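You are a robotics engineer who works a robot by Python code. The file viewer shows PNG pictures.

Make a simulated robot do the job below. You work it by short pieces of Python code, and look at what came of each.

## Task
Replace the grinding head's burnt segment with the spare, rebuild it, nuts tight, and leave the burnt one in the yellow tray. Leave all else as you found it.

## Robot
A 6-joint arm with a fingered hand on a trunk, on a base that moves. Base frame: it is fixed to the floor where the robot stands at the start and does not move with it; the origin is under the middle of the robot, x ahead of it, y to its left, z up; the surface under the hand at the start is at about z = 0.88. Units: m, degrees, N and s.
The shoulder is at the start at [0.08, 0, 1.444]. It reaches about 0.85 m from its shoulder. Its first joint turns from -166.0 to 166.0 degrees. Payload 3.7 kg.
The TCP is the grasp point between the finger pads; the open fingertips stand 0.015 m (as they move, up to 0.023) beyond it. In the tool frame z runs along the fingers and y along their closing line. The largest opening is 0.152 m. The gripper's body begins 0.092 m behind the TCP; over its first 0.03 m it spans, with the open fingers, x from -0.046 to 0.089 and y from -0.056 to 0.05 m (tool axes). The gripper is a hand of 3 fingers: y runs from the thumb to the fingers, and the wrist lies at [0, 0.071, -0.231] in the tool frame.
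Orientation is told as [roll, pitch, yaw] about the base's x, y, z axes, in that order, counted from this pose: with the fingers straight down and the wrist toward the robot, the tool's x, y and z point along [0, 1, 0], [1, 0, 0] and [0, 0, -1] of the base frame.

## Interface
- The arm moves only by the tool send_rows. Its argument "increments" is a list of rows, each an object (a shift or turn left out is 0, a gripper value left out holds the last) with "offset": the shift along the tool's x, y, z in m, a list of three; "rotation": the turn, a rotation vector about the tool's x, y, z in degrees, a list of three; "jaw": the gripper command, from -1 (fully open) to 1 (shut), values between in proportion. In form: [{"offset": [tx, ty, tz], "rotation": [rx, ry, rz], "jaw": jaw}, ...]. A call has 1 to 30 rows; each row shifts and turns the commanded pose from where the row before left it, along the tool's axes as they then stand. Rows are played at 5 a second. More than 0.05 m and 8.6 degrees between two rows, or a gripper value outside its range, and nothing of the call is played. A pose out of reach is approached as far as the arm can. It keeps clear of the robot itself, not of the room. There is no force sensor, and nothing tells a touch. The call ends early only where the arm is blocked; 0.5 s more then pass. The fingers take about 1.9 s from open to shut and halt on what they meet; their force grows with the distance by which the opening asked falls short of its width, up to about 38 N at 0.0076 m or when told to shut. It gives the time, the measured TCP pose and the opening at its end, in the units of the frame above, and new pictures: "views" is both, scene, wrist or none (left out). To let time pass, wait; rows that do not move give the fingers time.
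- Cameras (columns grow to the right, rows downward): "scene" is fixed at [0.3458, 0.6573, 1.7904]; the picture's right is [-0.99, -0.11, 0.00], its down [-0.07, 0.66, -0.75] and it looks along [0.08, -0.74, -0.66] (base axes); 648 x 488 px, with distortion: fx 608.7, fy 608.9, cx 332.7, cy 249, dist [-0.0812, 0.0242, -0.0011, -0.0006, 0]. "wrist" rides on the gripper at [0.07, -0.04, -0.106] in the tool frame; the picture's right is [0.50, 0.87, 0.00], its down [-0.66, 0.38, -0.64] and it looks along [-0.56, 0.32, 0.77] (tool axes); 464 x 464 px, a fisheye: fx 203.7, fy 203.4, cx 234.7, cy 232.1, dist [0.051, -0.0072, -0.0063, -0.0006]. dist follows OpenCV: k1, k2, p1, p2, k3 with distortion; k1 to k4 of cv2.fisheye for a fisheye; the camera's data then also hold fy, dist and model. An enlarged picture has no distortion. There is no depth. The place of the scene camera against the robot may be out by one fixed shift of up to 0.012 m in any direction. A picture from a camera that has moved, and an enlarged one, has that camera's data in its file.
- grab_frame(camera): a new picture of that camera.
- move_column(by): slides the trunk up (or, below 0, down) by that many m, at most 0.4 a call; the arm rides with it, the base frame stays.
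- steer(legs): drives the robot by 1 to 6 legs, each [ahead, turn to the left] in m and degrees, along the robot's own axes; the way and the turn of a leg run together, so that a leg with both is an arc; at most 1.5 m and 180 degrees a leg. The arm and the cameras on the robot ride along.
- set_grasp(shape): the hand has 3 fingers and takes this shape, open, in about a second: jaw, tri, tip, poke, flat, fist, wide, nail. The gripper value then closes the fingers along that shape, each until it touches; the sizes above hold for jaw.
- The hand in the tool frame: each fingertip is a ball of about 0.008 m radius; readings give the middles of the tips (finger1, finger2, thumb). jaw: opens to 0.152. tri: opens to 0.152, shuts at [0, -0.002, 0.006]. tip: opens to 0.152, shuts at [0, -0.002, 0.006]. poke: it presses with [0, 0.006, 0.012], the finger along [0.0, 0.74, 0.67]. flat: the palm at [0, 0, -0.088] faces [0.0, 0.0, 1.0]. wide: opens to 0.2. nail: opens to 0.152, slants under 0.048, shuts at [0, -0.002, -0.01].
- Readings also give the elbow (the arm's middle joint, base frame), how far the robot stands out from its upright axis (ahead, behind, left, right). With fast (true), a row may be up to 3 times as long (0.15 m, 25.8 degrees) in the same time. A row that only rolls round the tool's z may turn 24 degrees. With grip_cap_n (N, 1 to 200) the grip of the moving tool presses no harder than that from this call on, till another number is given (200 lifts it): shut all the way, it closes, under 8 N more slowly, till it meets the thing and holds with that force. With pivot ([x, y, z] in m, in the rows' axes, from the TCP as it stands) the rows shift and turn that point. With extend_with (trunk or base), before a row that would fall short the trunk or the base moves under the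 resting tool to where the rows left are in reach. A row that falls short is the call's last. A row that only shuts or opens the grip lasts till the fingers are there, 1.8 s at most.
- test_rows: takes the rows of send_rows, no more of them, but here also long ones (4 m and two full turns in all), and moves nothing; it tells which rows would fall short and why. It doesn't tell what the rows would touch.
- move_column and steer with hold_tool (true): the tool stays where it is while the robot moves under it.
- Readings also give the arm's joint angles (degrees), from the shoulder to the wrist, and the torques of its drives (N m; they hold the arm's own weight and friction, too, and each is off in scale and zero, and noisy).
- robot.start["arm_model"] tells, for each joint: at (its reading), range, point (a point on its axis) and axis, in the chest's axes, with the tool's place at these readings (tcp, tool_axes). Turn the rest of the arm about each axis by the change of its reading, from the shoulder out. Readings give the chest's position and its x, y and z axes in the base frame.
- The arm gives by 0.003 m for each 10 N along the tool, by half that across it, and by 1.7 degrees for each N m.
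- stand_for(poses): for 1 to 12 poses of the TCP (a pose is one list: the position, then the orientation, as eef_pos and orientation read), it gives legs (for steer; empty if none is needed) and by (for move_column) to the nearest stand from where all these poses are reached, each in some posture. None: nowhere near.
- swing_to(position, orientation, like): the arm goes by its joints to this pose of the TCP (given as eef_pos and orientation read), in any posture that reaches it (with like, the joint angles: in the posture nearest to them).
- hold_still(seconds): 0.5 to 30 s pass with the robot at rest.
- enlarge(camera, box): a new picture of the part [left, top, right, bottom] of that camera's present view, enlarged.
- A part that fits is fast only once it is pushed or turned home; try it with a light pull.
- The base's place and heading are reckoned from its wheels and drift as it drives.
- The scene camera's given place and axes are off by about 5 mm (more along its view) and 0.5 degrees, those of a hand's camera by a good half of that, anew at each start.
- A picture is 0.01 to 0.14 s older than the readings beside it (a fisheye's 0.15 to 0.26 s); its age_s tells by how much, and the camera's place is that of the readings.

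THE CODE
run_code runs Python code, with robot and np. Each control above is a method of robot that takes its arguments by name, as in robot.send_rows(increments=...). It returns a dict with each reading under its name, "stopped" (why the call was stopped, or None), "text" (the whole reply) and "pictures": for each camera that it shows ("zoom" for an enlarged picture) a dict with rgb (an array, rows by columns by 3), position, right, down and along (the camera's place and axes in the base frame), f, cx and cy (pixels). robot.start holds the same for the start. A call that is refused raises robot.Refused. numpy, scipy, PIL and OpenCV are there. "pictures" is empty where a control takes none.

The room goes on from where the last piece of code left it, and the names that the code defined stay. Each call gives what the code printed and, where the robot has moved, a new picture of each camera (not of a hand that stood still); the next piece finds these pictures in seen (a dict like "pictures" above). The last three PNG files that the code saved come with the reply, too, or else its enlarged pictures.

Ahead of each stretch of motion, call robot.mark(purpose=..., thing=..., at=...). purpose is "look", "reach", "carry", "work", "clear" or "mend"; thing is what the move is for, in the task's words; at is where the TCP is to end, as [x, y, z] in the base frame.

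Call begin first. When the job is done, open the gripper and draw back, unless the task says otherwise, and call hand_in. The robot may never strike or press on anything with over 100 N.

Request:
begin()

```text
The code runs in /workdir/runs/start0.
time_s: 0.0
eef_pos: [0.3796, -0.464, 1.0977]
orientation: [-0.1, 0.0, 0.0]
finger_gap: 0.152
shape: jaw
fingertips: [[0.0728, 0.0425, 0.0055], [-0.0729, 0.0412, 0.0067], [-0.0005, -0.0845, 0.0058]]
joint angles: [51.4, 69.0, 0.0, 22.8, -33.7, -115.2, -59.6]
joint torques: [0.22, 18.39, 0.2, 4.01, -0.47, -0.25, 0.05]
elbow: [0.2838, -0.2595, 1.3529]
trunk travel left (down, up): [-0.805, 0.035]
robot x, y, heading: [0.0044, 0.0026, -0.2]
stands out: [0.512, 0.268, 0.304, 0.549]
chest position: [0.0003, -0.0007, 1.4446]
chest axes: [[1.0, 0.0, 0.0], [0.0, 1.0, 0.0002], [0.0, -0.0002, 1.0]]
at 0 s; pictures: scene, wrist
```

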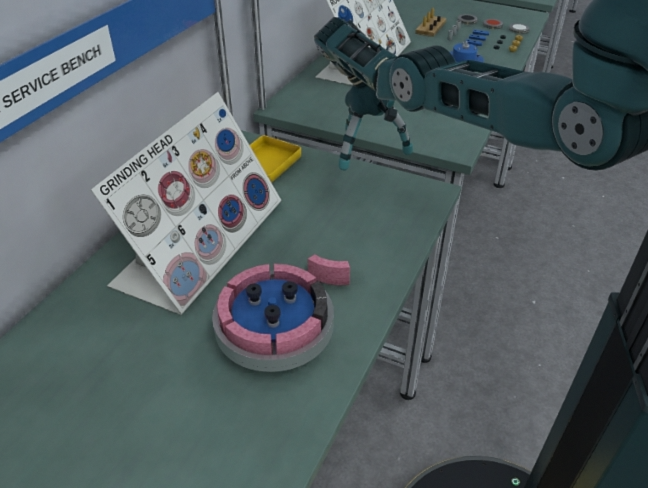

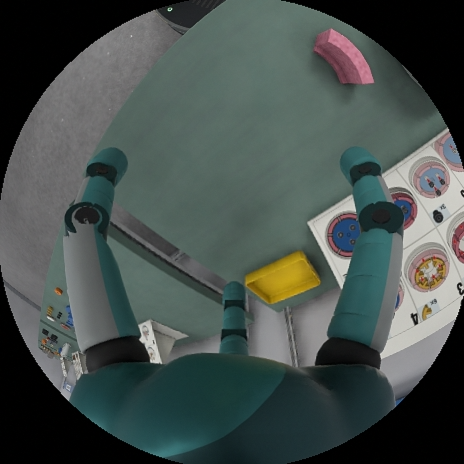

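```python
from PIL import Image
import json
print({k:v for k,v in robot.start.items() if k not in ('pictures',)})
def save(p,name):
    Image.fromarray(p['rgb']).save(name)
a=robot.enlarge(camera='scene', box=[85,85,295,320]); print(a['text'])
b=robot.enlarge(camera='scene', box=[200,240,360,380]); print(b['text'])
print(a['pictures']['zoom']['rgb'].shape)
```

```text
{'stopped': None, 'text': 'time_s: 0.0\neef_pos: [0.3796, -0.464, 1.0977]\norientation: [-0.1, 0.0, 0.0]\nfinger_gap: 0.152\nshape: jaw\nfingertips: [[0.0728, 0.0425, 0.0055], [-0.0729, 0.0412, 0.0067], [-0.0005, -0.0845, 0.0058]]\njoint angles: [51.4, 69.0, 0.0, 22.8, -33.7, -115.2, -59.6]\njoint torques: [0.22, 18.39, 0.2, 4.01, -0.47, -0.25, 0.05]\nelbow: [0.2838, -0.2595, 1.3529]\ntrunk travel left (down, up): [-0.805, 0.035]\nrobot x, y, heading: [0.0044, 0.0026, -0.2]\nstands out: [0.512, 0.268, 0.304, 0.549]\nchest position: [0.0003, -0.0007, 1.4446]\nchest axes: [[1.0, 0.0, 0.0], [0.0, 1.0, 0.0002], [0.0, -0.0002, 1.0]]', 'time_s': 0.0, 'eef_pos': [0.3796, -0.464, 1.0977], 'orientation': [-0.1, 0.0, 0.0], 'finger_gap': 0.152, 'shape': 'jaw', 'fingertips': [[0.0728, 0.0425, 0.0055], [-0.0729, 0.0412, 0.0067], [-0.0005, -0.0845, 0.0058]], 'joint angles': [51.4, 69.0, 0.0, 22.8, -33.7, -115.2, -59.6], 'joint torques': [0.22, 18.39, 0.2, 4.01, -0.47, -0.25, 0.05], 'elbow': [0.2838, -0.2595, 1.3529], 'trunk travel left (down, up)': [-0.805, 0.035], 'robot x, y, heading': [0.0044, 0.0026, -0.2], 'stands out': [0.512, 0.268, 0.304, 0.549], 'chest position': [0.0003, -0.0007, 1.4446], 'chest axes': [[1.0, 0.0, 0.0], [0.0, 1.0, 0.0002], [0.0, -0.0002, 1.0]], 'arm_model': {'at': [51.39, 69.0, 0.0, 22.83, -33.71, -115.17, -59.65], 'range': [[-164.0, 164.0], [-66.0, 124.0], [0.0, 0.0], [2.0, 147.0], [-164.0, 164.0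], [-115.0, 55.0], [-172.0, 172.0]], 'point': [[0.08, 0.0003, 0.0983], [0.08, 0.0003, 0.0001], [0.1396, -0.0744, -0.0366], [0.2866, -0.2586, -0.0895], [0.3396, -0.3248, -0.1219], [0.4506, -0.4638, -0.1162], [0.4056, -0.4638, -0.1698]], 'axis': [[0.0, -0.0002, -1.0], [-0.7814, -0.624, 0.0001], [0.0, 0.0, 0.0], [-0.7814, -0.624, 0.0001], [0.6237, -0.781, 0.032], [-0.661, -0.5052, 0.5548], [-0.6428, -0.0002, -0.7661]], 'slides': [False, False, False, False, False, False, False], 'tcp': [0.3799, -0.4639, -0.3467], 'tool_axes': [[0.0, 1.0, -0.0002], [1.0, 0.0, 0.0], [0.0, -0.0002, -1.0]]}}
2.04 times; it has an f, cx and cy of its own
3.46 times; it has an f, cx and cy of its own
(488, 648, 3)
at 0 s; pictures: 002_zoom.png, 003_zoom.png
```

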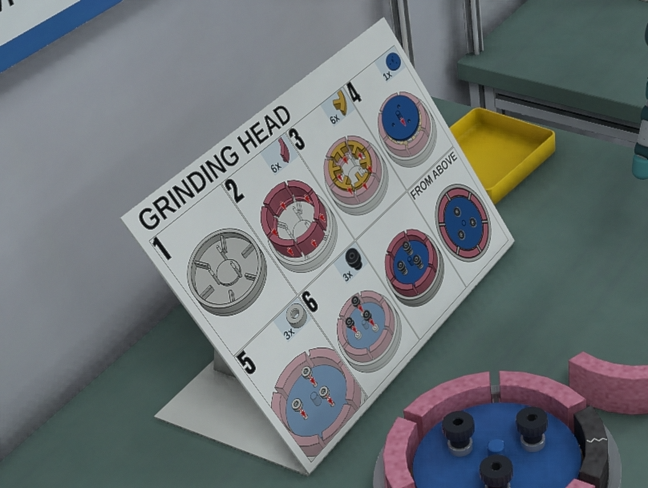

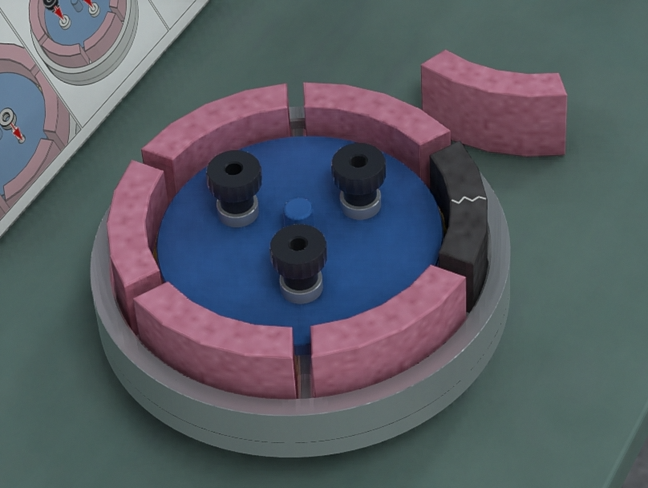

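```python
import cv2
def zoom(cam,box,name=None,scale=None):
    r=robot.enlarge(camera=cam, box=box); p=r['pictures']['zoom']
    if name:
        im=Image.fromarray(p['rgb'])
        if scale: im=im.resize((int(im.width*scale),int(im.height*scale)),Image.LANCZOS)
        im.save(name)
    return p
p=zoom('scene',[105,150,215,240],'a.png',1.6)
p=zoom('scene',[165,100,275,190],'b.png',1.6)
p=zoom('scene',[145,205,255,305],'c.png',1.6)
```

```text
at 0 s; pictures: a.png, b.png, c.png
```

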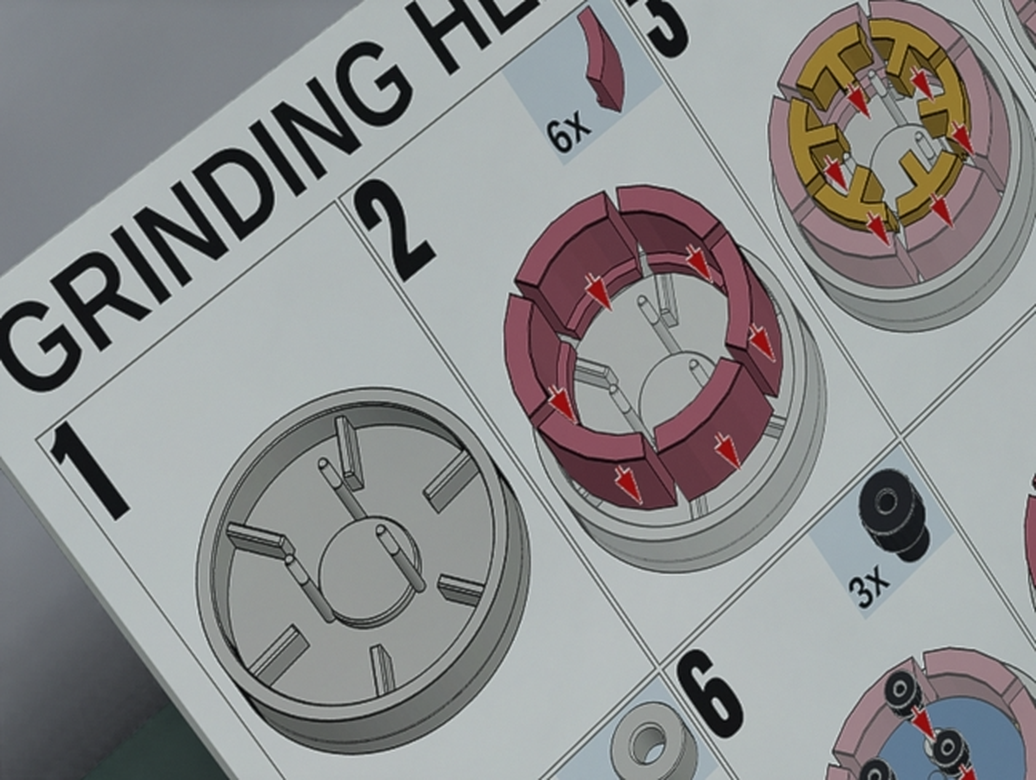

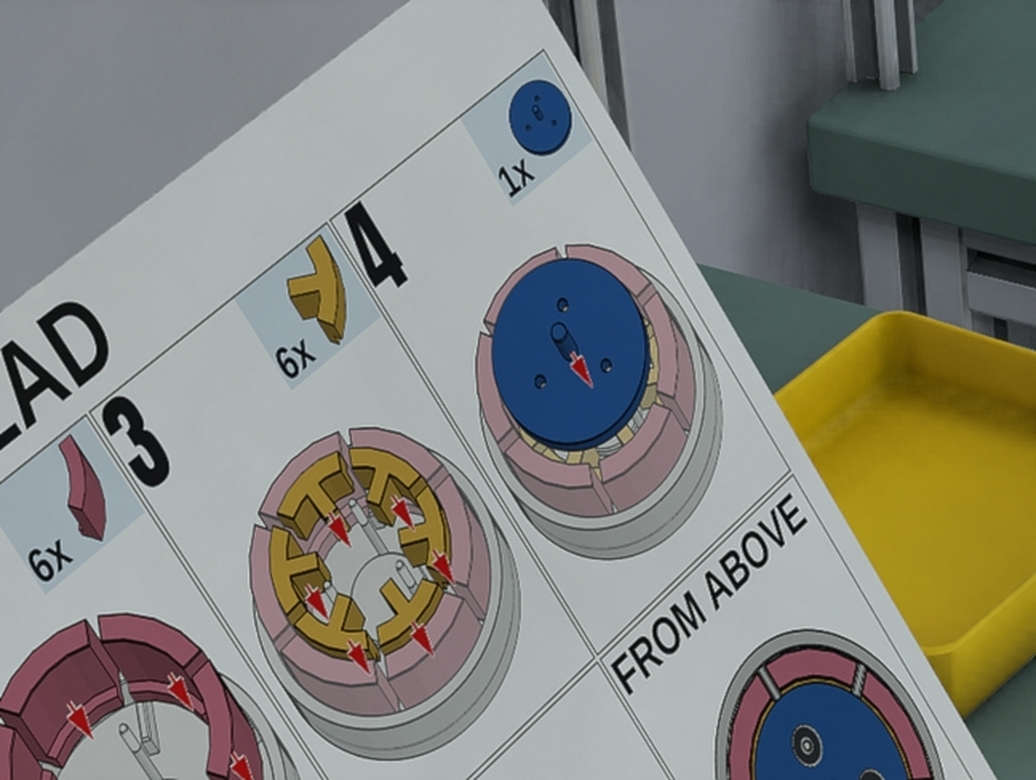

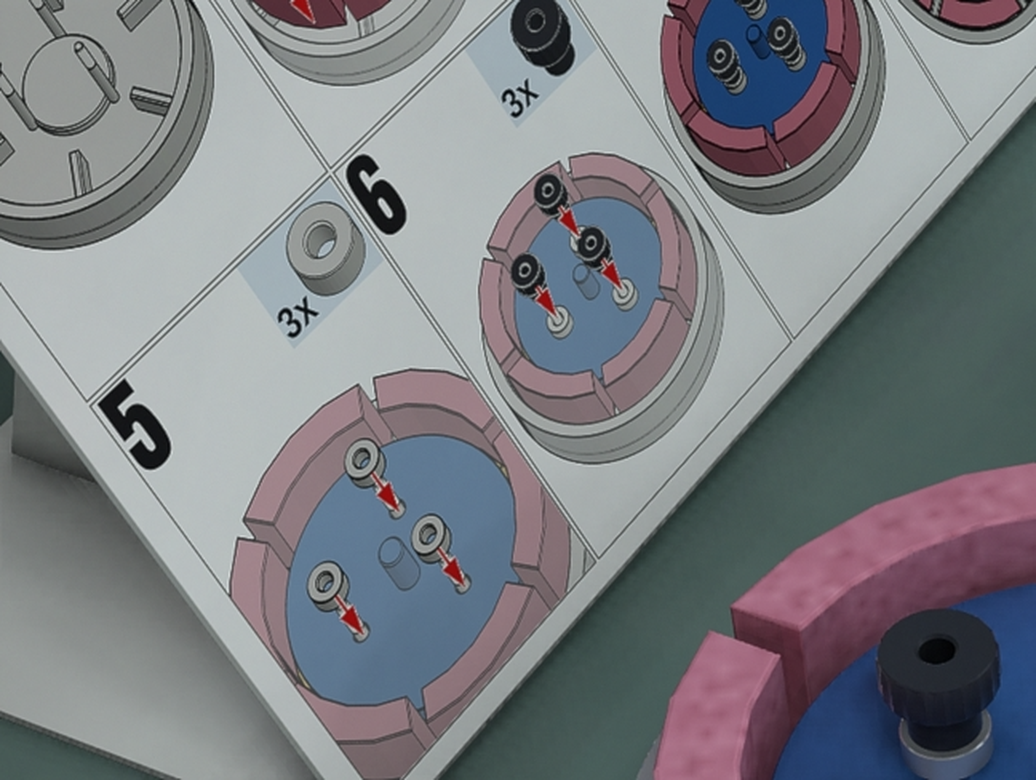

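```python
P_head=zoom('scene',[210,255,340,375],'a.png',1.6)
P_nuts=zoom('scene',[233,265,313,335],'b.png',1.6)
P_spare=zoom('scene',[285,235,365,305],'c.png',1.6)
for p in (P_head,P_nuts,P_spare):
    print({k:v for k,v in p.items() if k!='rgb'})
print({k:v for k,v in robot.start['pictures']['scene'].items() if k!='rgb'})
print({k:v for k,v in robot.start['pictures']['wrist'].items() if k!='rgb'})
```

```text
{'position': array([0.3458, 0.6573, 1.7904]), 'right': array([-0.9943, -0.1065,  0.    ]), 'down': array([-0.0706,  0.6587, -0.7491]), 'along': array([ 0.0798, -0.7448, -0.6624]), 'f': 2454.8, 'cx': 558.2, 'cy': -24.2, 'age_s': 0.056}
{'position': array([0.3458, 0.6573, 1.7904]), 'right': array([-0.9943, -0.1065,  0.    ]), 'down': array([-0.0706,  0.6587, -0.7491]), 'along': array([ 0.0798, -0.7448, -0.6624]), 'f': 4219.2, 'cx': 739.1, 'cy': -111.3, 'age_s': 0.056}
{'position': array([0.3458, 0.6573, 1.7904]), 'right': array([-0.9943, -0.1065,  0.    ]), 'down': array([-0.0706,  0.6587, -0.7491]), 'along': array([ 0.0798, -0.7448, -0.6624]), 'f': 4234.6, 'cx': 377.6, 'cy': 97.2, 'age_s': 0.056}
{'position': array([0.3458, 0.6573, 1.7904]), 'right': array([-0.9943, -0.1065,  0.    ]), 'down': array([-0.0706,  0.6587, -0.7491]), 'along': array([ 0.0798, -0.7448, -0.6624]), 'f': 608.7, 'cx': 332.7, 'cy': 249.0, 'fy': 608.9, 'dist': array([-0.0812,  0.0242, -0.0011, -0.0006,  0.    ]), 'model': 'radial', 'age_s': 0.056}
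{'position': array([ 0.3395, -0.3935,  1.2039]), 'right': array([8.671e-01, 4.981e-01, 5.000e-04]), 'down': array([ 0.3811, -0.6637,  0.6436]), 'along': array([ 0.321 , -0.5579, -0.7654]), 'f': 203.7, 'cx': 234.7, 'cy': 232.1, 'fy': 203.4, 'dist': array([ 0.051 , -0.0072, -0.0063, -0.0006]), 'model': 'fisheye', 'age_s': 0.245}
at 0 s; pictures: a.png, b.png, c.png
```

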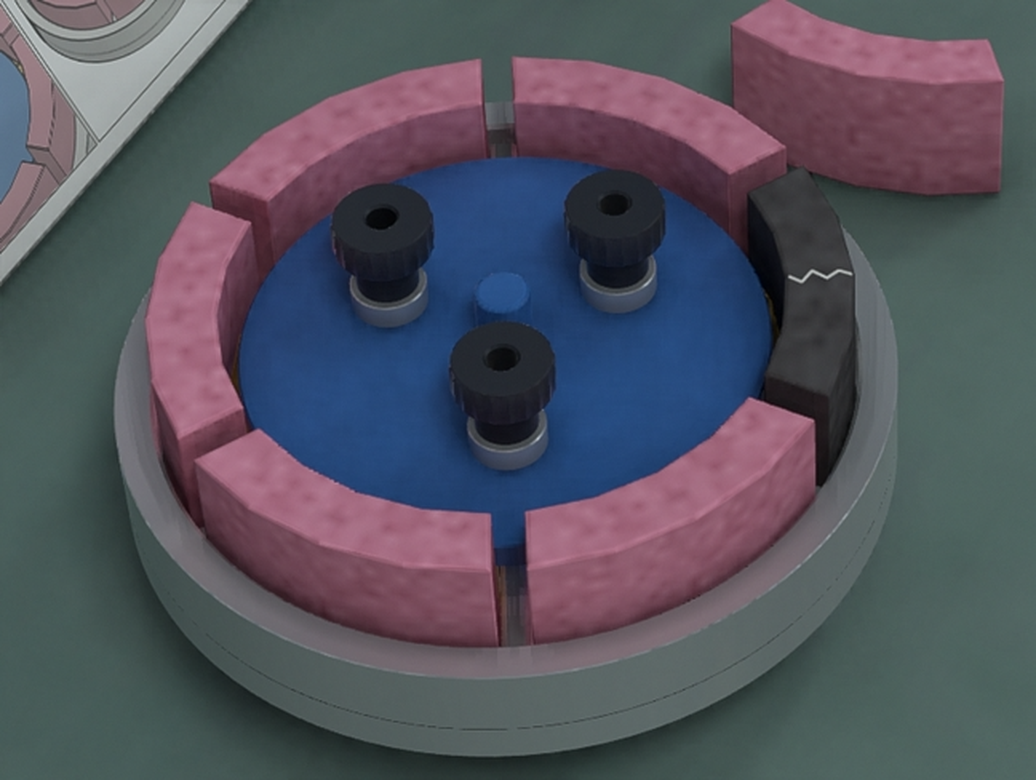

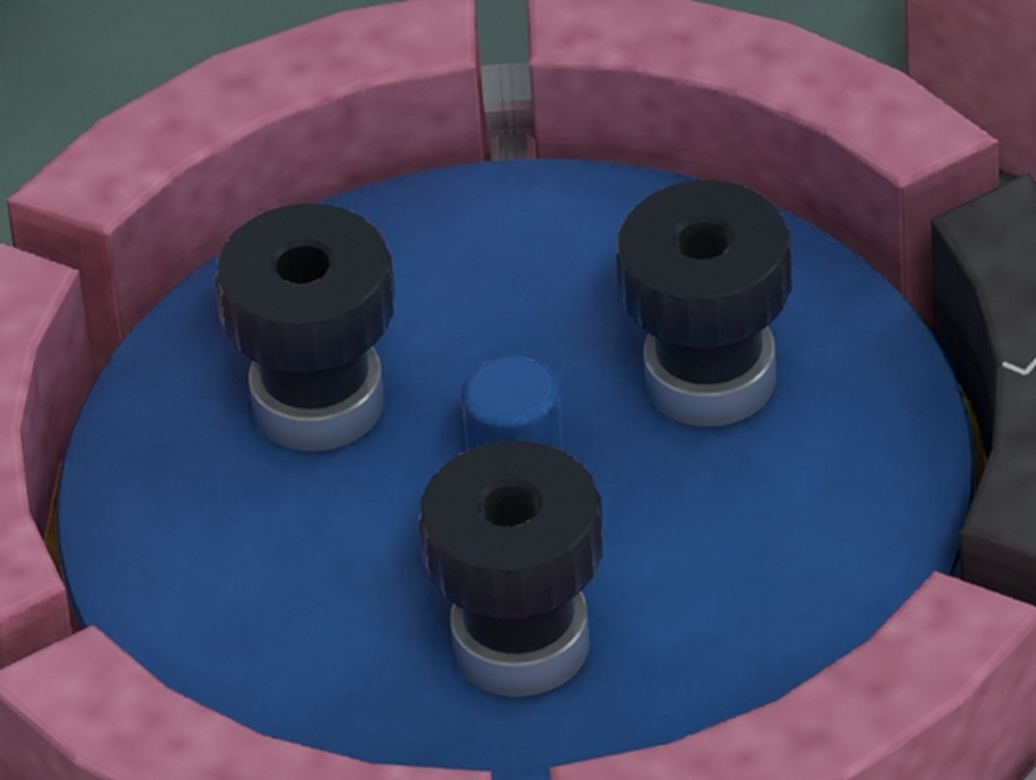

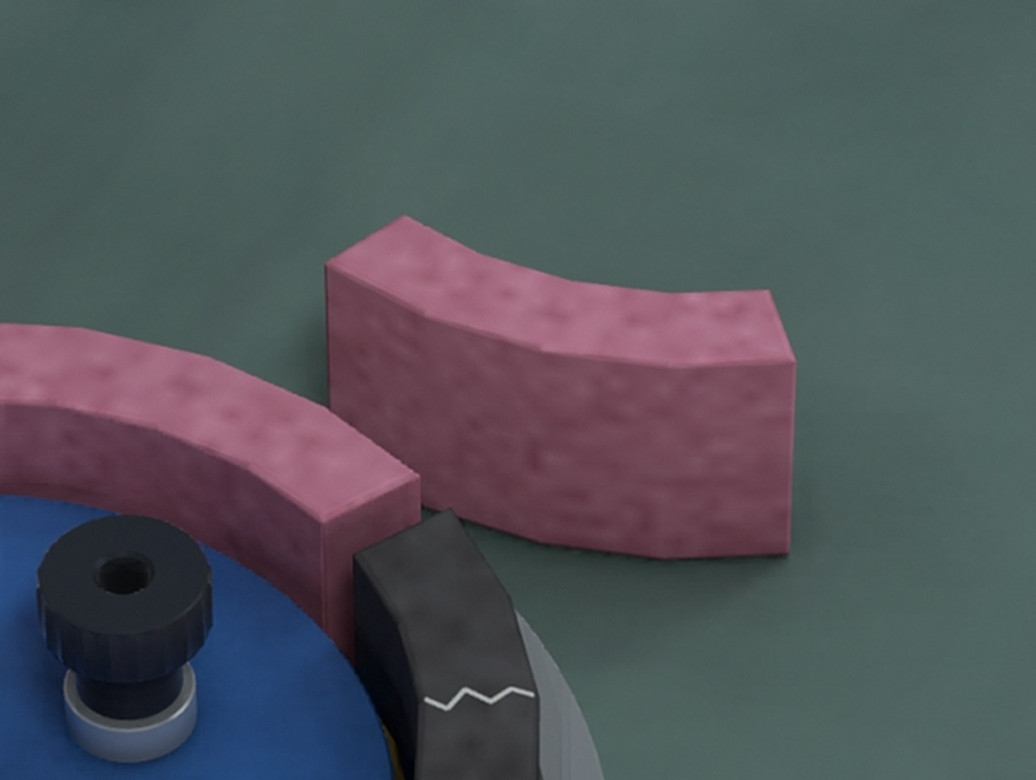

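```python
from scipy.spatial.transform import Rotation as Rot
from scipy.optimize import least_squares
np.set_printoptions(precision=4,suppress=True,linewidth=160)
def camR(p):
    R=np.array([p['right'],p['down'],p['along']],float)
    U,S,Vt=np.linalg.svd(R); return U@Vt
def ray(p,u,v,s=1.0):
    u=(u+0.5)/s-0.5; v=(v+0.5)/s-0.5
    K=np.array([[p['f'],0,p['cx']],[0,p.get('fy',p['f']),p['cy']],[0,0,1]],float)
    m=p.get('model')
    pt=np.array([[[u,v]]],float)
    if m=='fisheye': x,y=cv2.fisheye.undistortPoints(pt,K,np.array(p['dist'],float))[0,0]
    elif m=='radial': x,y=cv2.undistortPoints(pt,K,np.array(p['dist'],float))[0,0]
    else: x,y=(u-p['cx'])/p['f'],(v-p['cy'])/p['f']
    d=camR(p).T@np.array([x,y,1.]); return np.array(p['position'],float),d/np.linalg.norm(d)
def onz(p,u,v,z,s=1.0):
    o,d=ray(p,u,v,s); return o+d*(z-o[2])/d[2]
def proj(p,X,s=1.0):
    X=np.atleast_2d(np.array(X,float)); c=(X-p['position'])@camR(p).T
    m=p.get('model'); fx=p['f']; fy=p.get('fy',fx)
    if m=='fisheye':
        r=np.hypot(c[:,0],c[:,1]); th=np.arctan2(r,c[:,2]); k=p['dist']
        td=th*(1+k[0]*th**2+k[1]*th**4+k[2]*th**6+k[3]*th**8)
        x=c[:,0]/np.maximum(r,1e-12)*td; y=c[:,1]/np.maximum(r,1e-12)*td
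    else:
        x=c[:,0]/c[:,2]; y=c[:,1]/c[:,2]
        if m=='radial':
            k1,k2,p1,p2,k3=p['dist']; r2=x*x+y*y; q=1+k1*r2+k2*r2**2+k3*r2**3
            x,y=x*q+2*p1*x*y+p2*(r2+2*x*x), y*q+p1*(r2+2*y*y)+2*p2*x*y
    return (np.c_[fx*x+p['cx'],fy*y+p['cy']]+0.5)*s-0.5
def tri(rays):
    A=np.zeros((3,3));b=np.zeros(3)
    for o,d in rays:
        M=np.eye(3)-np.outer(d,d);A+=M;b+=M@o
    X=np.linalg.solve(A,b)
    return X,[np.linalg.norm(np.cross(X-o,d)) for o,d in rays]
S0=robot.start['pictures']['scene']; W0=robot.start['pictures']['wrist']
# spare: bottom right corner, top right corner
b=onz(P_spare,789,553,0.88,1.6); print('spare bottom',b)
for z in (0.92,0.925,0.93,0.935): print(z,onz(P_spare,795,360,z,1.6))
print('bowl bottom near',onz(P_head,510,756,0.88,1.6))
for z in (0.93,0.94,0.95,0.96,0.97):
    print(z,[onz(P_nuts,u,v,z,1.6) for u,v in ((303,262),(703,239),(511,504))])
print('tray',[onz(S0,u,v,0.90) for u,v in ((262,136),(301,148),(273,175))])
Wz=zoom('wrist',[295,10,395,110],'a.png',1.6)
Wt=zoom('wrist',[230,230,340,320],'b.png',1.6)
print({k:v for k,v in Wz.items() if k!='rgb'})
```

```text
spare bottom [ 0.4084 -0.2567  0.88  ]
0.92 [ 0.409  -0.2677  0.92  ]
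0.925 [ 0.4086 -0.2624  0.925 ]
0.93 [ 0.4082 -0.2571  0.93  ]
0.935 [ 0.4079 -0.2517  0.935 ]
bowl bottom near [ 0.5276 -0.0151  0.88  ]
0.93 [array([ 0.5935, -0.175 ,  0.93  ]), array([ 0.5232, -0.1884,  0.93  ]), array([ 0.5459, -0.121 ,  0.93  ])]
0.94 [array([ 0.5907, -0.1653,  0.94  ]), array([ 0.5211, -0.1786,  0.94  ]), array([ 0.5435, -0.112 ,  0.94  ])]
0.95 [array([ 0.5878, -0.1557,  0.95  ]), array([ 0.5191, -0.1687,  0.95  ]), array([ 0.5412, -0.1029,  0.95  ])]
0.96 [array([ 0.5849, -0.146 ,  0.96  ]), array([ 0.517 , -0.1589,  0.96  ]), array([ 0.5389, -0.0939,  0.96  ])]
0.97 [array([ 0.582 , -0.1363,  0.97  ]), array([ 0.5149, -0.1491,  0.97  ]), array([ 0.5366, -0.0849,  0.97  ])]
tray [array([ 0.7012, -0.7984,  0.9   ]), array([ 0.5831, -0.7474,  0.9   ]), array([ 0.6358, -0.6122,  0.9   ])]
{'position': array([ 0.3395, -0.3935,  1.2039]), 'right': array([0.8671, 0.4981, 0.0005]), 'down': array([ 0.3811, -0.6637,  0.6436]), 'along': array([ 0.321 , -0.5579, -0.7654]), 'f': 257.3, 'cx': -87.8, 'cy': 551.5, 'age_s': 0.245}
at 0 s; pictures: a.png, b.png
```

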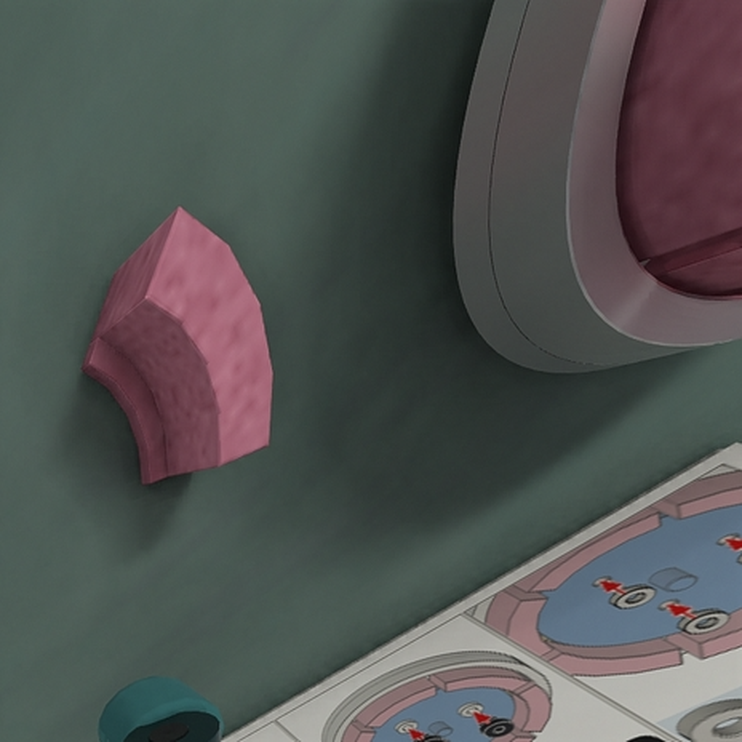

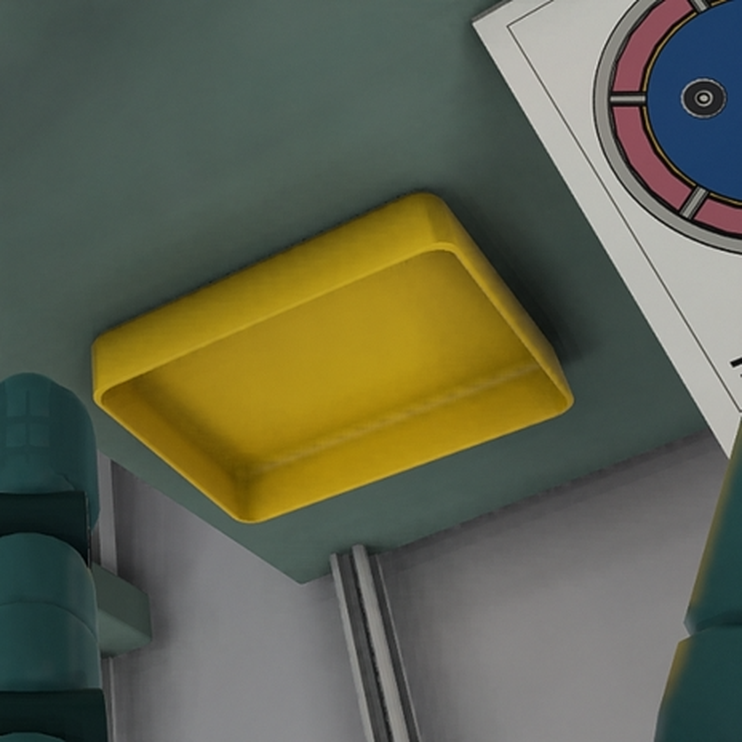

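```python
pairs=[((795,360),(180,206)),((769,291),(147,296)),((405,214),(219,465)),((326,264),(269,444))]
for a,b in pairs:
    print(tri([ray(P_spare,*a,1.6),ray(Wz,*b,1.6)]))
print('tray wrist',[onz(Wt,u,v,0.91,1.6) for u,v in ((95,400),(445,243),(575,403),(248,525))])
Tz=zoom('scene',[235,120,315,190],'a.png',1.6)
Bz=zoom('wrist',[340,20,440,140],'b.png',1.6)
print('bench edge',[onz(S0,u,v,0.88) for u,v in ((308,487),(400,300),(461,188),(262,134),(0,338))])
print('board',[onz(S0,u,v,0.88) for u,v in ((181,313),(281,199),(108,286))])
```

```text
(array([ 0.4016, -0.2553,  0.9301]), [np.float64(0.0066137691711004205), np.float64(0.006613769171100252)])
(array([ 0.4084, -0.2737,  0.9298]), [np.float64(0.006373844960356429), np.float64(0.006373844960356405)])
(array([ 0.4798, -0.2871,  0.9289]), [np.float64(0.005847169714947507), np.float64(0.005847169714947557)])
(array([ 0.493 , -0.2715,  0.9289]), [np.float64(0.005679136316965785), np.float64(0.005679136316965886)])
tray wrist [array([ 0.5726, -0.7444,  0.91  ]), array([ 0.6319, -0.5997,  0.91  ]), array([ 0.7467, -0.6469,  0.91  ]), array([ 0.6866, -0.7924,  0.91  ])]
bench edge [array([0.4337, 0.2023, 0.88  ]), array([ 0.3003, -0.223 ,  0.88  ]), array([ 0.1541, -0.6354,  0.88  ]), array([ 0.7114, -0.842 ,  0.88  ]), array([ 1.0811, -0.0314,  0.88  ])]
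board [array([ 0.7405, -0.1386,  0.88  ]), array([ 0.6035, -0.5395,  0.88  ]), array([ 0.9194, -0.1965,  0.88  ])]
at 0 s; pictures: a.png, b.png
```

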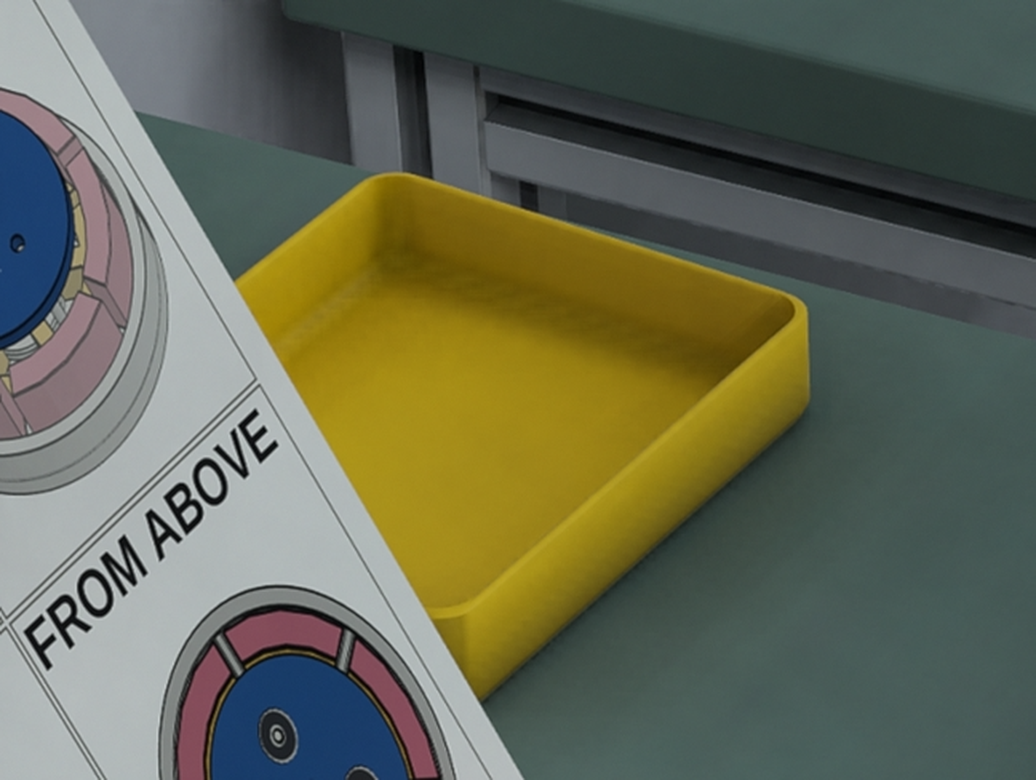

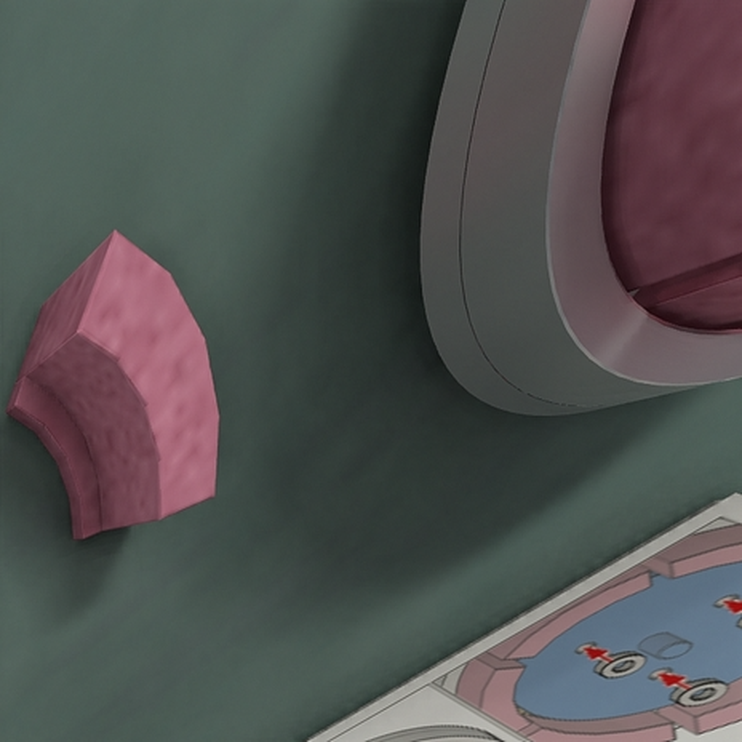

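```python
segs={'B':dict(o1=(514,57),i1=(514,97),i2=(731,173),o2=(786,151)),
'X':dict(o1=(803,168),i1=(748,193),i2=(767,378),o2=(829,394)),
'C':dict(i1=(752,398),o1=(815,421),i2=(527,512),o2=(529,561)),
'D':dict(i1=(490,515),o1=(492,563),i2=(254,430),o2=(195,462)),
'E':dict(i1=(243,408),o1=(178,435),i2=(251,222),o2=(192,203)),
'A':dict(i1=(268,200),o1=(209,184),i2=(484,99),o2=(481,60))}
sp=[onz(P_spare,*a,0.93,1.6) for a,b in pairs]
print('spare',np.array(sp),np.linalg.norm(sp[0]-sp[3]),np.linalg.norm(sp[1]-sp[2]),np.linalg.norm(sp[0]-sp[1]))
def fitcirc(P):
    P=np.array(P)[:,:2]; A=np.c_[2*P,np.ones(len(P))]; s=np.linalg.lstsq(A,(P**2).sum(1),rcond=None)[0]
    r=np.sqrt(s[2]+s[0]**2+s[1]**2); return s[:2],r,np.std(np.linalg.norm(P-s[:2],axis=1))
for z in (0.935,0.94,0.945,0.95):
    O=[onz(P_head,*s[k],z,1.6) for s in segs.values() for k in ('o1','o2')]
    I=[onz(P_head,*s[k],z,1.6) for s in segs.values() for k in ('i1','i2')]
    print(z,fitcirc(O),fitcirc(I),[round(np.linalg.norm(O[2*i]-O[2*i+1]),4) for i in range(6)])
print('bowl bottom',fitcirc([onz(P_head,u,v,0.88,1.6) for u,v in ((510,756),(350,731),(200,640),(135,540),(700,716),(830,625),(890,510))]))
for z in (0.91,0.915,0.92,0.925):
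    print('bowl top',z,fitcirc([onz(P_head,u,v,z,1.6) for u,v in ((510,678),(350,650),(114,400),(897,370),(850,240),(135,315),(700,638))]))
for z in (0.915,0.92,0.925,0.93):
    print('plate top',z,fitcirc([onz(P_nuts,u,v,z,1.6) for u,v in ((520,158),(400,175),(130,335),(60,490),(75,600),(660,172),(900,290),(972,450),(960,550))]))
```

```text
spare [[ 0.4082 -0.2571  0.93  ]
 [ 0.4147 -0.2754  0.93  ]
 [ 0.4853 -0.2895  0.93  ]
 [ 0.4983 -0.2739  0.93  ]] 0.0916360992577282 0.07202245954744985 0.01940592081174557
0.935 (array([ 0.5495, -0.1417]), np.float64(0.10516555021600224), np.float64(0.001049322303400295)) (array([ 0.5492, -0.1415]), np.float64(0.08577037247694541), np.float64(0.0007338991701120672)) [np.float64(0.0979), np.float64(0.0946), np.float64(0.0951), np.float64(0.0958), np.float64(0.0951), np.float64(0.0975)]
0.94 (array([ 0.5483, -0.137 ]), np.float64(0.10455083458462551), np.float64(0.0010431887851433748)) (array([ 0.548 , -0.1369]), np.float64(0.08526902589945556), np.float64(0.0007296093690242483)) [np.float64(0.0973), np.float64(0.094), np.float64(0.0945), np.float64(0.0952), np.float64(0.0946), np.float64(0.0969)]
0.945 (array([ 0.5471, -0.1323]), np.float64(0.10393611895324853), np.float64(0.0010370552668863943)) (array([ 0.5468, -0.1322]), np.float64(0.08476767932196695), np.float64(0.0007253195679363715)) [np.float64(0.0967), np.float64(0.0935), np.float64(0.094), np.float64(0.0947), np.float64(0.094), np.float64(0.0963)]
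0.95 (array([ 0.5459, -0.1277]), np.float64(0.1033214033218701), np.float64(0.0010309217486294715)) (array([ 0.5456, -0.1275]), np.float64(0.08426633274447613), np.float64(0.0007210297668484765)) [np.float64(0.0962), np.float64(0.0929), np.float64(0.0934), np.float64(0.0941), np.float64(0.0935), np.float64(0.0958)]
bowl bottom (array([ 0.5454, -0.1317]), np.float64(0.1178430078589032), np.float64(0.0012049768958153513))
bowl top 0.91 (array([ 0.5479, -0.1354]), np.float64(0.1175680321391195), np.float64(0.001900628888554194))
bowl top 0.915 (array([ 0.5468, -0.1309]), np.float64(0.11690033545500302), np.float64(0.0018898347671971226))
bowl top 0.92 (array([ 0.5456, -0.1264]), np.float64(0.1162326387708863), np.float64(0.0018790406458400427))
bowl top 0.925 (array([ 0.5445, -0.1219]), np.float64(0.11556494208677183), np.float64(0.0018682465244829441))
plate top 0.915 (array([ 0.5494, -0.1412]), np.float64(0.08026630734536101), np.float64(0.00035940778579638576))
plate top 0.92 (array([ 0.5482, -0.1366]), np.float64(0.07980785231140437), np.float64(0.0003573549654525423))
plate top 0.925 (array([ 0.547 , -0.1321]), np.float64(0.07934939727744601), np.float64(0.0003553021451087403))
plate top 0.93 (array([ 0.5459, -0.1275]), np.float64(0.07889094224348837), np.float64(0.00035324932476492023))
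at 0 s; pictures: none, as the robot has not moved
```

```python
AM=robot.start['arm_model']
q_at=np.array(AM['at']); JP=np.array(AM['point']); JA=np.array(AM['axis']); JR=np.array(AM['range'])
T_tcp=np.array(AM['tcp']); 
R0=np.array([[0,1,0],[1,0,0],[0,0,-1.]]).T
R_tcp=np.array(AM['tool_axes']).T
U,S_,Vt=np.linalg.svd(R_tcp);R_tcp=U@Vt
IDX=[0,1,3,4,5,6]
def fk(q,chest=np.array([0.0003,-0.0007,1.4446]),full=False):
    R=np.eye(3);t=np.zeros(3);pts=[]
    for i in range(7):
        pts.append(R@JP[i]+t+chest)
        if i==2: continue
        a=JA[i]/np.linalg.norm(JA[i])
        Ri=cv2.Rodrigues(a*np.radians(q[i]-q_at[i]))[0]
        t=R@(JP[i]-Ri@JP[i])+t; R=R@Ri
    p=R@T_tcp+t+chest
    if full: return p,R@R_tcp,np.array(pts)
    return p,R@R_tcp
def ori2R(o): return Rot.from_euler('xyz',o,degrees=True).as_matrix()@R0
def R2ori(R): return Rot.from_matrix(R@R0.T).as_euler('xyz',degrees=True)
def ik(p,R,q0,chest=np.array([0.0003,-0.0007,1.4446]),bounded=True):
    def f(x):
        q=np.zeros(7);q[IDX]=x
        pp,RR=fk(q,chest)
        return np.r_[(pp-p),0.3*cv2.Rodrigues(RR@R.T)[0].ravel()]
    lo,hi=JR[IDX,0],JR[IDX,1]
    x0=np.array(q0,float)[IDX]
    if bounded:
        s=least_squares(f,np.clip(x0,lo+1e-3,hi-1e-3),bounds=(lo,hi),xtol=1e-8,ftol=1e-10,max_nfev=60)
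    else: s=least_squares(f,x0,max_nfev=60)
    q=np.zeros(7);q[IDX]=s.x
    return q,np.linalg.norm(s.fun)
print(fk(q_at))
for dz in (0,-0.15,-0.3):
    ch=np.array([0.0003,-0.0007,1.4446+dz])
    print('dz',dz)
    for sgn in (1,-1):
        q=q_at.copy()
        for yaw in range(0,sgn*361,sgn*30):
            q,e=ik(np.array([0.535,-0.13,0.96]),ori2R([0,0,yaw]),q,ch,bounded=False)
            ok=np.all((q>=JR[:,0]-1e-6)&(q<=JR[:,1]+1e-6))
            print(yaw,q.round(0),round(e,4),ok)
```

```text
(array([ 0.3802, -0.4646,  1.0979]), array([[ 0.    ,  1.    ,  0.    ],
       [ 1.    ,  0.    , -0.0002],
       [-0.0002,  0.    , -1.    ]]))
dz 0
0 [  14.   50.    0.   34.  -11. -123.  -16.] 0.0 False
30 [  10.   44.    0.   46.  -29. -120.  -48.] 0.0 False
60 [   8.   36.    0.   61.  -39. -110.  -78.] 0.0 True
90 [   7.   29.    0.   75.  -40.  -96. -104.] 0.0 True
120 [   9.   23.    0.   85.  -30.  -81. -132.] 0.0 True
150 [  13.   19.    0.   90.  -11.  -71. -164.] 0.0 True
180 [  19.   20.    0.   90.   13.  -72. -198.] 0.0 False
210 [  23.   23.    0.   84.   31.  -82. -230.] 0.0 False
240 [  24.   29.    0.   74.   40.  -97. -257.] 0.0 False
270 [  24.   37.    0.   60.   39. -111. -284.] 0.0 False
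300 [  21.   45.    0.   45.   28. -120. -314.] 0.0 False
330 [  18.   50.    0.   33.    9. -123. -345.] 0.0 False
360 [  14.   50.    0.   34.  -11. -123. -376.] 0.0 False
0 [  14.   50.    0.   34.  -11. -123.  -16.] 0.0 False
-30 [  18.   50.    0.   33.    9. -123.   15.] 0.0 False
-60 [  21.   45.    0.   45.   28. -120.   46.] 0.0 False
-90 [  24.   37.    0.   60.   39. -111.   76.] 0.0 True
-120 [ 24.  29.   0.  74.  40. -97. 103.] 0.0 True
-150 [ 23.  23.   0.  84.  31. -82. 130.] 0.0 True
-180 [ 19.  20.   0.  90.  13. -72. 162.] 0.0 True
-210 [ 13.  19.   0.  90. -11. -71. 196.] 0.0 False
-240 [  9.  23.   0.  85. -30. -81. 228.] 0.0 False
-270 [  7.  29.   0.  75. -40. -96. 256.] 0.0 False
-300 [   8.   36.    0.   61.  -39. -110.  282.] 0.0 False
-330 [  10.   44.    0.   46.  -29. -120.  312.] 0.0 False
-360 [  14.   50.    0.   34.  -11. -123.  344.] 0.0 False
dz -0.15
0 [  14.   52.    0.   64.  -20. -153.  -29.] 0.0 False
30 [  10.   48.    0.   71.  -44. -143.  -71.] 0.0 False
60 [   8.   43.    0.   81.  -50. -129. -100.] 0.0 False
90 [   7.   38.    0.   93.  -45. -116. -123.] 0.0 False
120 [   9.   33.    0.  102.  -31. -105. -146.] 0.0 True
150 [  13.   31.    0.  108.  -11.  -99. -169.] 0.0 True
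180 [  19.   31.    0.  107.   12.  -99. -192.] 0.0 False
210 [  23.   33.    0.  102.   32. -106. -216.] 0.0 False
240 [  24.   38.    0.   92.   46. -117. -238.] 0.0 False
270 [  24.   44.    0.   81.   50. -130. -262.] 0.0 False
300 [  21.   49.    0.   70.   43. -144. -291.] 0.0 False
330 [  18.   52.    0.   63.   18. -153. -335.] 0.0 False
360 [  14.   52.    0.   64.  -20. -153. -389.] 0.0 False
0 [  14.   52.    0.   64.  -20. -153.  -29.] 0.0 False
-30 [  18.   52.    0.   63.   18. -153.   25.] 0.0 False
-60 [  21.   49.    0.   70.   43. -144.   69.] 0.0 False
-90 [  24.   44.    0.   81.   50. -130.   98.] 0.0 False
-120 [  24.   38.    0.   92.   46. -117.  122.] 0.0 False
-150 [  23.   33.    0.  102.   32. -106.  144.] 0.0 True
-180 [ 19.  31.   0. 107.  12. -99. 168.] 0.0 True
-210 [ 13.  31.   0. 108. -11. -99. 191.] 0.0 False
-240 [   9.   33.    0.  102.  -31. -105.  214.] 0.0 False
-270 [   7.   38.    0.   93.  -45. -116.  237.] 0.0 False
-300 [   8.   43.    0.   81.  -50. -129.  260.] 0.0 False
-330 [  10.   48.    0.   71.  -44. -143.  289.] 0.0 False
-360 [  14.   52.    0.   64.  -20. -153.  331.] 0.0 False
dz -0.3
0 [  14.   66.    0.   67.  -49. -168.  -59.] 0.0 False
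30 [  10.   63.    0.   74.  -69. -153. -100.] 0.0 False
60 [   8.   59.    0.   84.  -66. -139. -122.] 0.0 False
90 [   7.   55.    0.   96.  -55. -129. -142.] 0.0 False
120 [   9.   52.    0.  105.  -37. -123. -159.] 0.0 False
150 [  13.   51.    0.  110.  -12. -121. -174.] 0.0 False
180 [  19.   51.    0.  110.   14. -122. -187.] 0.0 False
210 [  23.   52.    0.  105.   38. -123. -202.] 0.0 False
240 [  24.   56.    0.   95.   56. -129. -220.] 0.0 False
270 [  24.   60.    0.   84.   67. -140. -239.] 0.0 False
300 [  21.   64.    0.   73.   68. -154. -262.] 0.0 False
330 [  18.   66.    0.   67.   46. -169. -305.] 0.0 False
360 [  14.   66.    0.   67.  311. -168.  -59.] 0.0 False
0 [  14.   66.    0.   67.  -49. -168.  -59.] 0.0 False
-30 [  18.   66.    0.   67. -134. -191. -125.] 0.0 False
-60 [  21.   64.    0.   73. -112. -206.  -82.] 0.0 False
-90 [  24.   60.    0.   84. -113. -220.  -59.] 0.0 False
-120 [  24.   55.    0.   95. -124. -231.  -40.] 0.0 False
-150 [  23.   52.    0.  105. -142. -237.  -22.] 0.0 False
-180 [  19.   51.    0.  110. -166. -239.   -7.] 0.0 False
-210 [  13.   51.    0.  110. -192. -239.    6.] 0.0 False
-240 [   9.   52.    0.  105. -217. -237.   21.] 0.0 False
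-270 [   7.   55.    0.   96. -235. -231.   38.] 0.0 False
-300 [   8.   59.    0.   84. -246. -221.   58.] 0.0 False
-330 [  10.   63.    0.   74. -249. -207.   80.] 0.0 False
-360 [  14.   66.    0.   67. -229. -192.  121.] 0.0 False
at 0 s; pictures: none, as the robot has not moved
```

```python
def yawscan(p,ch,step=10):
    out=[]
    q,e=ik(np.array(p),ori2R([0,0,0]),[14,50,0,34,-11,-123,-16],ch,bounded=False)
    q0=q.copy()
    for sgn in (1,-1):
        q=q0.copy()
        for yaw in range(0,sgn*221,sgn*step):
            q,e=ik(np.array(p),ori2R([0,0,yaw]),q,ch,bounded=False)
            ok=np.all((q>=JR[:,0]-1e-6)&(q<=JR[:,1]+1e-6)) and e<1e-3
            out.append((yaw,ok,q.copy()))
    out.sort(key=lambda t:t[0]); return out
for dz in (0.0,0.035):
  for r in (0.30,0.35,0.40,0.44,0.48,0.52,0.56,0.60):
    ch=np.array([0,0,1.4446+dz])
    o=yawscan([0.08+r,0,0.95],ch,20)
    print(dz,r,'minJ6',round(min(t[2][5] for t in o),1),'minJ4',round(min(t[2][3] for t in o),1),[t[0] for t in o if t[1]])
```

```text
0.0 0.3 minJ6 -150.7 minJ4 97.2 [-160, -140, -120, -100, 100, 120, 140, 160]
0.0 0.35 minJ6 -146.2 minJ4 84.4 [-160, -140, -120, -100, 100, 120, 140, 160]
0.0 0.4 minJ6 -139.7 minJ4 68.5 [-160, -140, -120, -100, 100, 120, 140, 160]
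0.0 0.44 minJ6 -131.7 minJ4 51.3 [-160, -140, -120, -100, -80, 80, 100, 120, 140, 160]
0.0 0.48 minJ6 -115.3 minJ4 -60.5 [-160, -140, -120, -100, -80, -60, -20, 20]
0.0 0.52 minJ6 -109.6 minJ4 -48.8 [80, 100, 120, 140, 160]
0.0 0.56 minJ6 -107.4 minJ4 13.5 [-160, -140, -120, 120, 140, 160]
0.0 0.6 minJ6 -105.1 minJ4 -12.7 [-140, 140]
0.035 0.3 minJ6 -143.4 minJ4 90.9 [-160, -140, -120, -100, 100, 120, 140, 160]
0.035 0.35 minJ6 -139.0 minJ4 77.6 [-160, -140, -120, -100, -80, 80, 100, 120, 140, 160]
0.035 0.4 minJ6 -131.9 minJ4 60.5 [-160, -140, -120, -100, -80, 80, 100, 120, 140, 160]
0.035 0.44 minJ6 -122.0 minJ4 39.5 [-160, -140, -120, -100, -80, -60, 60, 80, 100, 120, 140, 160]
0.035 0.48 minJ6 -107.2 minJ4 -53.9 [60, 80, 100, 120, 140, 160]
0.035 0.52 minJ6 -105.3 minJ4 -41.5 [-160, -140, -120, -100]
0.035 0.56 minJ6 -103.3 minJ4 -25.2 [-120, 120, 140, 160]
0.035 0.6 minJ6 -101.1 minJ4 13.4 []
at 0 s; pictures: none, as the robot has not moved
```

```python
Lz=zoom('scene',[330,170,648,488],'a.png',1.6)
Fz=zoom('scene',[300,10,430,185],'b.png',1.6)
print('legs',[onz(S0,u,v,0.0) for u,v in ((408,398),(428,362),(499,186))])
print('base',[onz(S0,u,v,z) for z in (0.2,0.3) for u,v in ((405,486),(440,463),(480,458),(525,470))])
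for poses in ([[0.65,-0.69,0.93,0,0,180]],[[0.65,-0.69,0.93,0,0,140]],[[0.65,-0.69,0.93,0,0,140],[0.535,-0.13,0.95,0,0,90],[0.535,-0.13,0.95,0,0,-90]]):
    r=robot.stand_for(poses=poses); print(r['text'])
```

```text
legs [array([ 0.2158, -0.602 ,  0.    ]), array([ 0.1451, -0.768 , -0.    ]), array([-0.2254, -1.9242,  0.    ])]
base [array([ 0.233 , -0.1683,  0.2   ]), array([ 0.1352, -0.2482,  0.2   ]), array([ 0.02  , -0.2748,  0.2   ]), array([-0.1057, -0.2483,  0.2   ]), array([ 0.2401, -0.1164,  0.3   ]), array([ 0.1484, -0.1912,  0.3   ]), array([ 0.0405, -0.2162,  0.3   ]), array([-0.0773, -0.1914,  0.3   ])]
legs: [[0.0, -53.1], [0.375, 0.0], [0.0, 53.1]]
by: -0.2
legs: [[0.0, -53.1], [0.375, 0.0], [0.0, 53.1]]
by: -0.1
legs: None
by: None
at 0 s; pictures: scene, wrist, a.png, b.png
```

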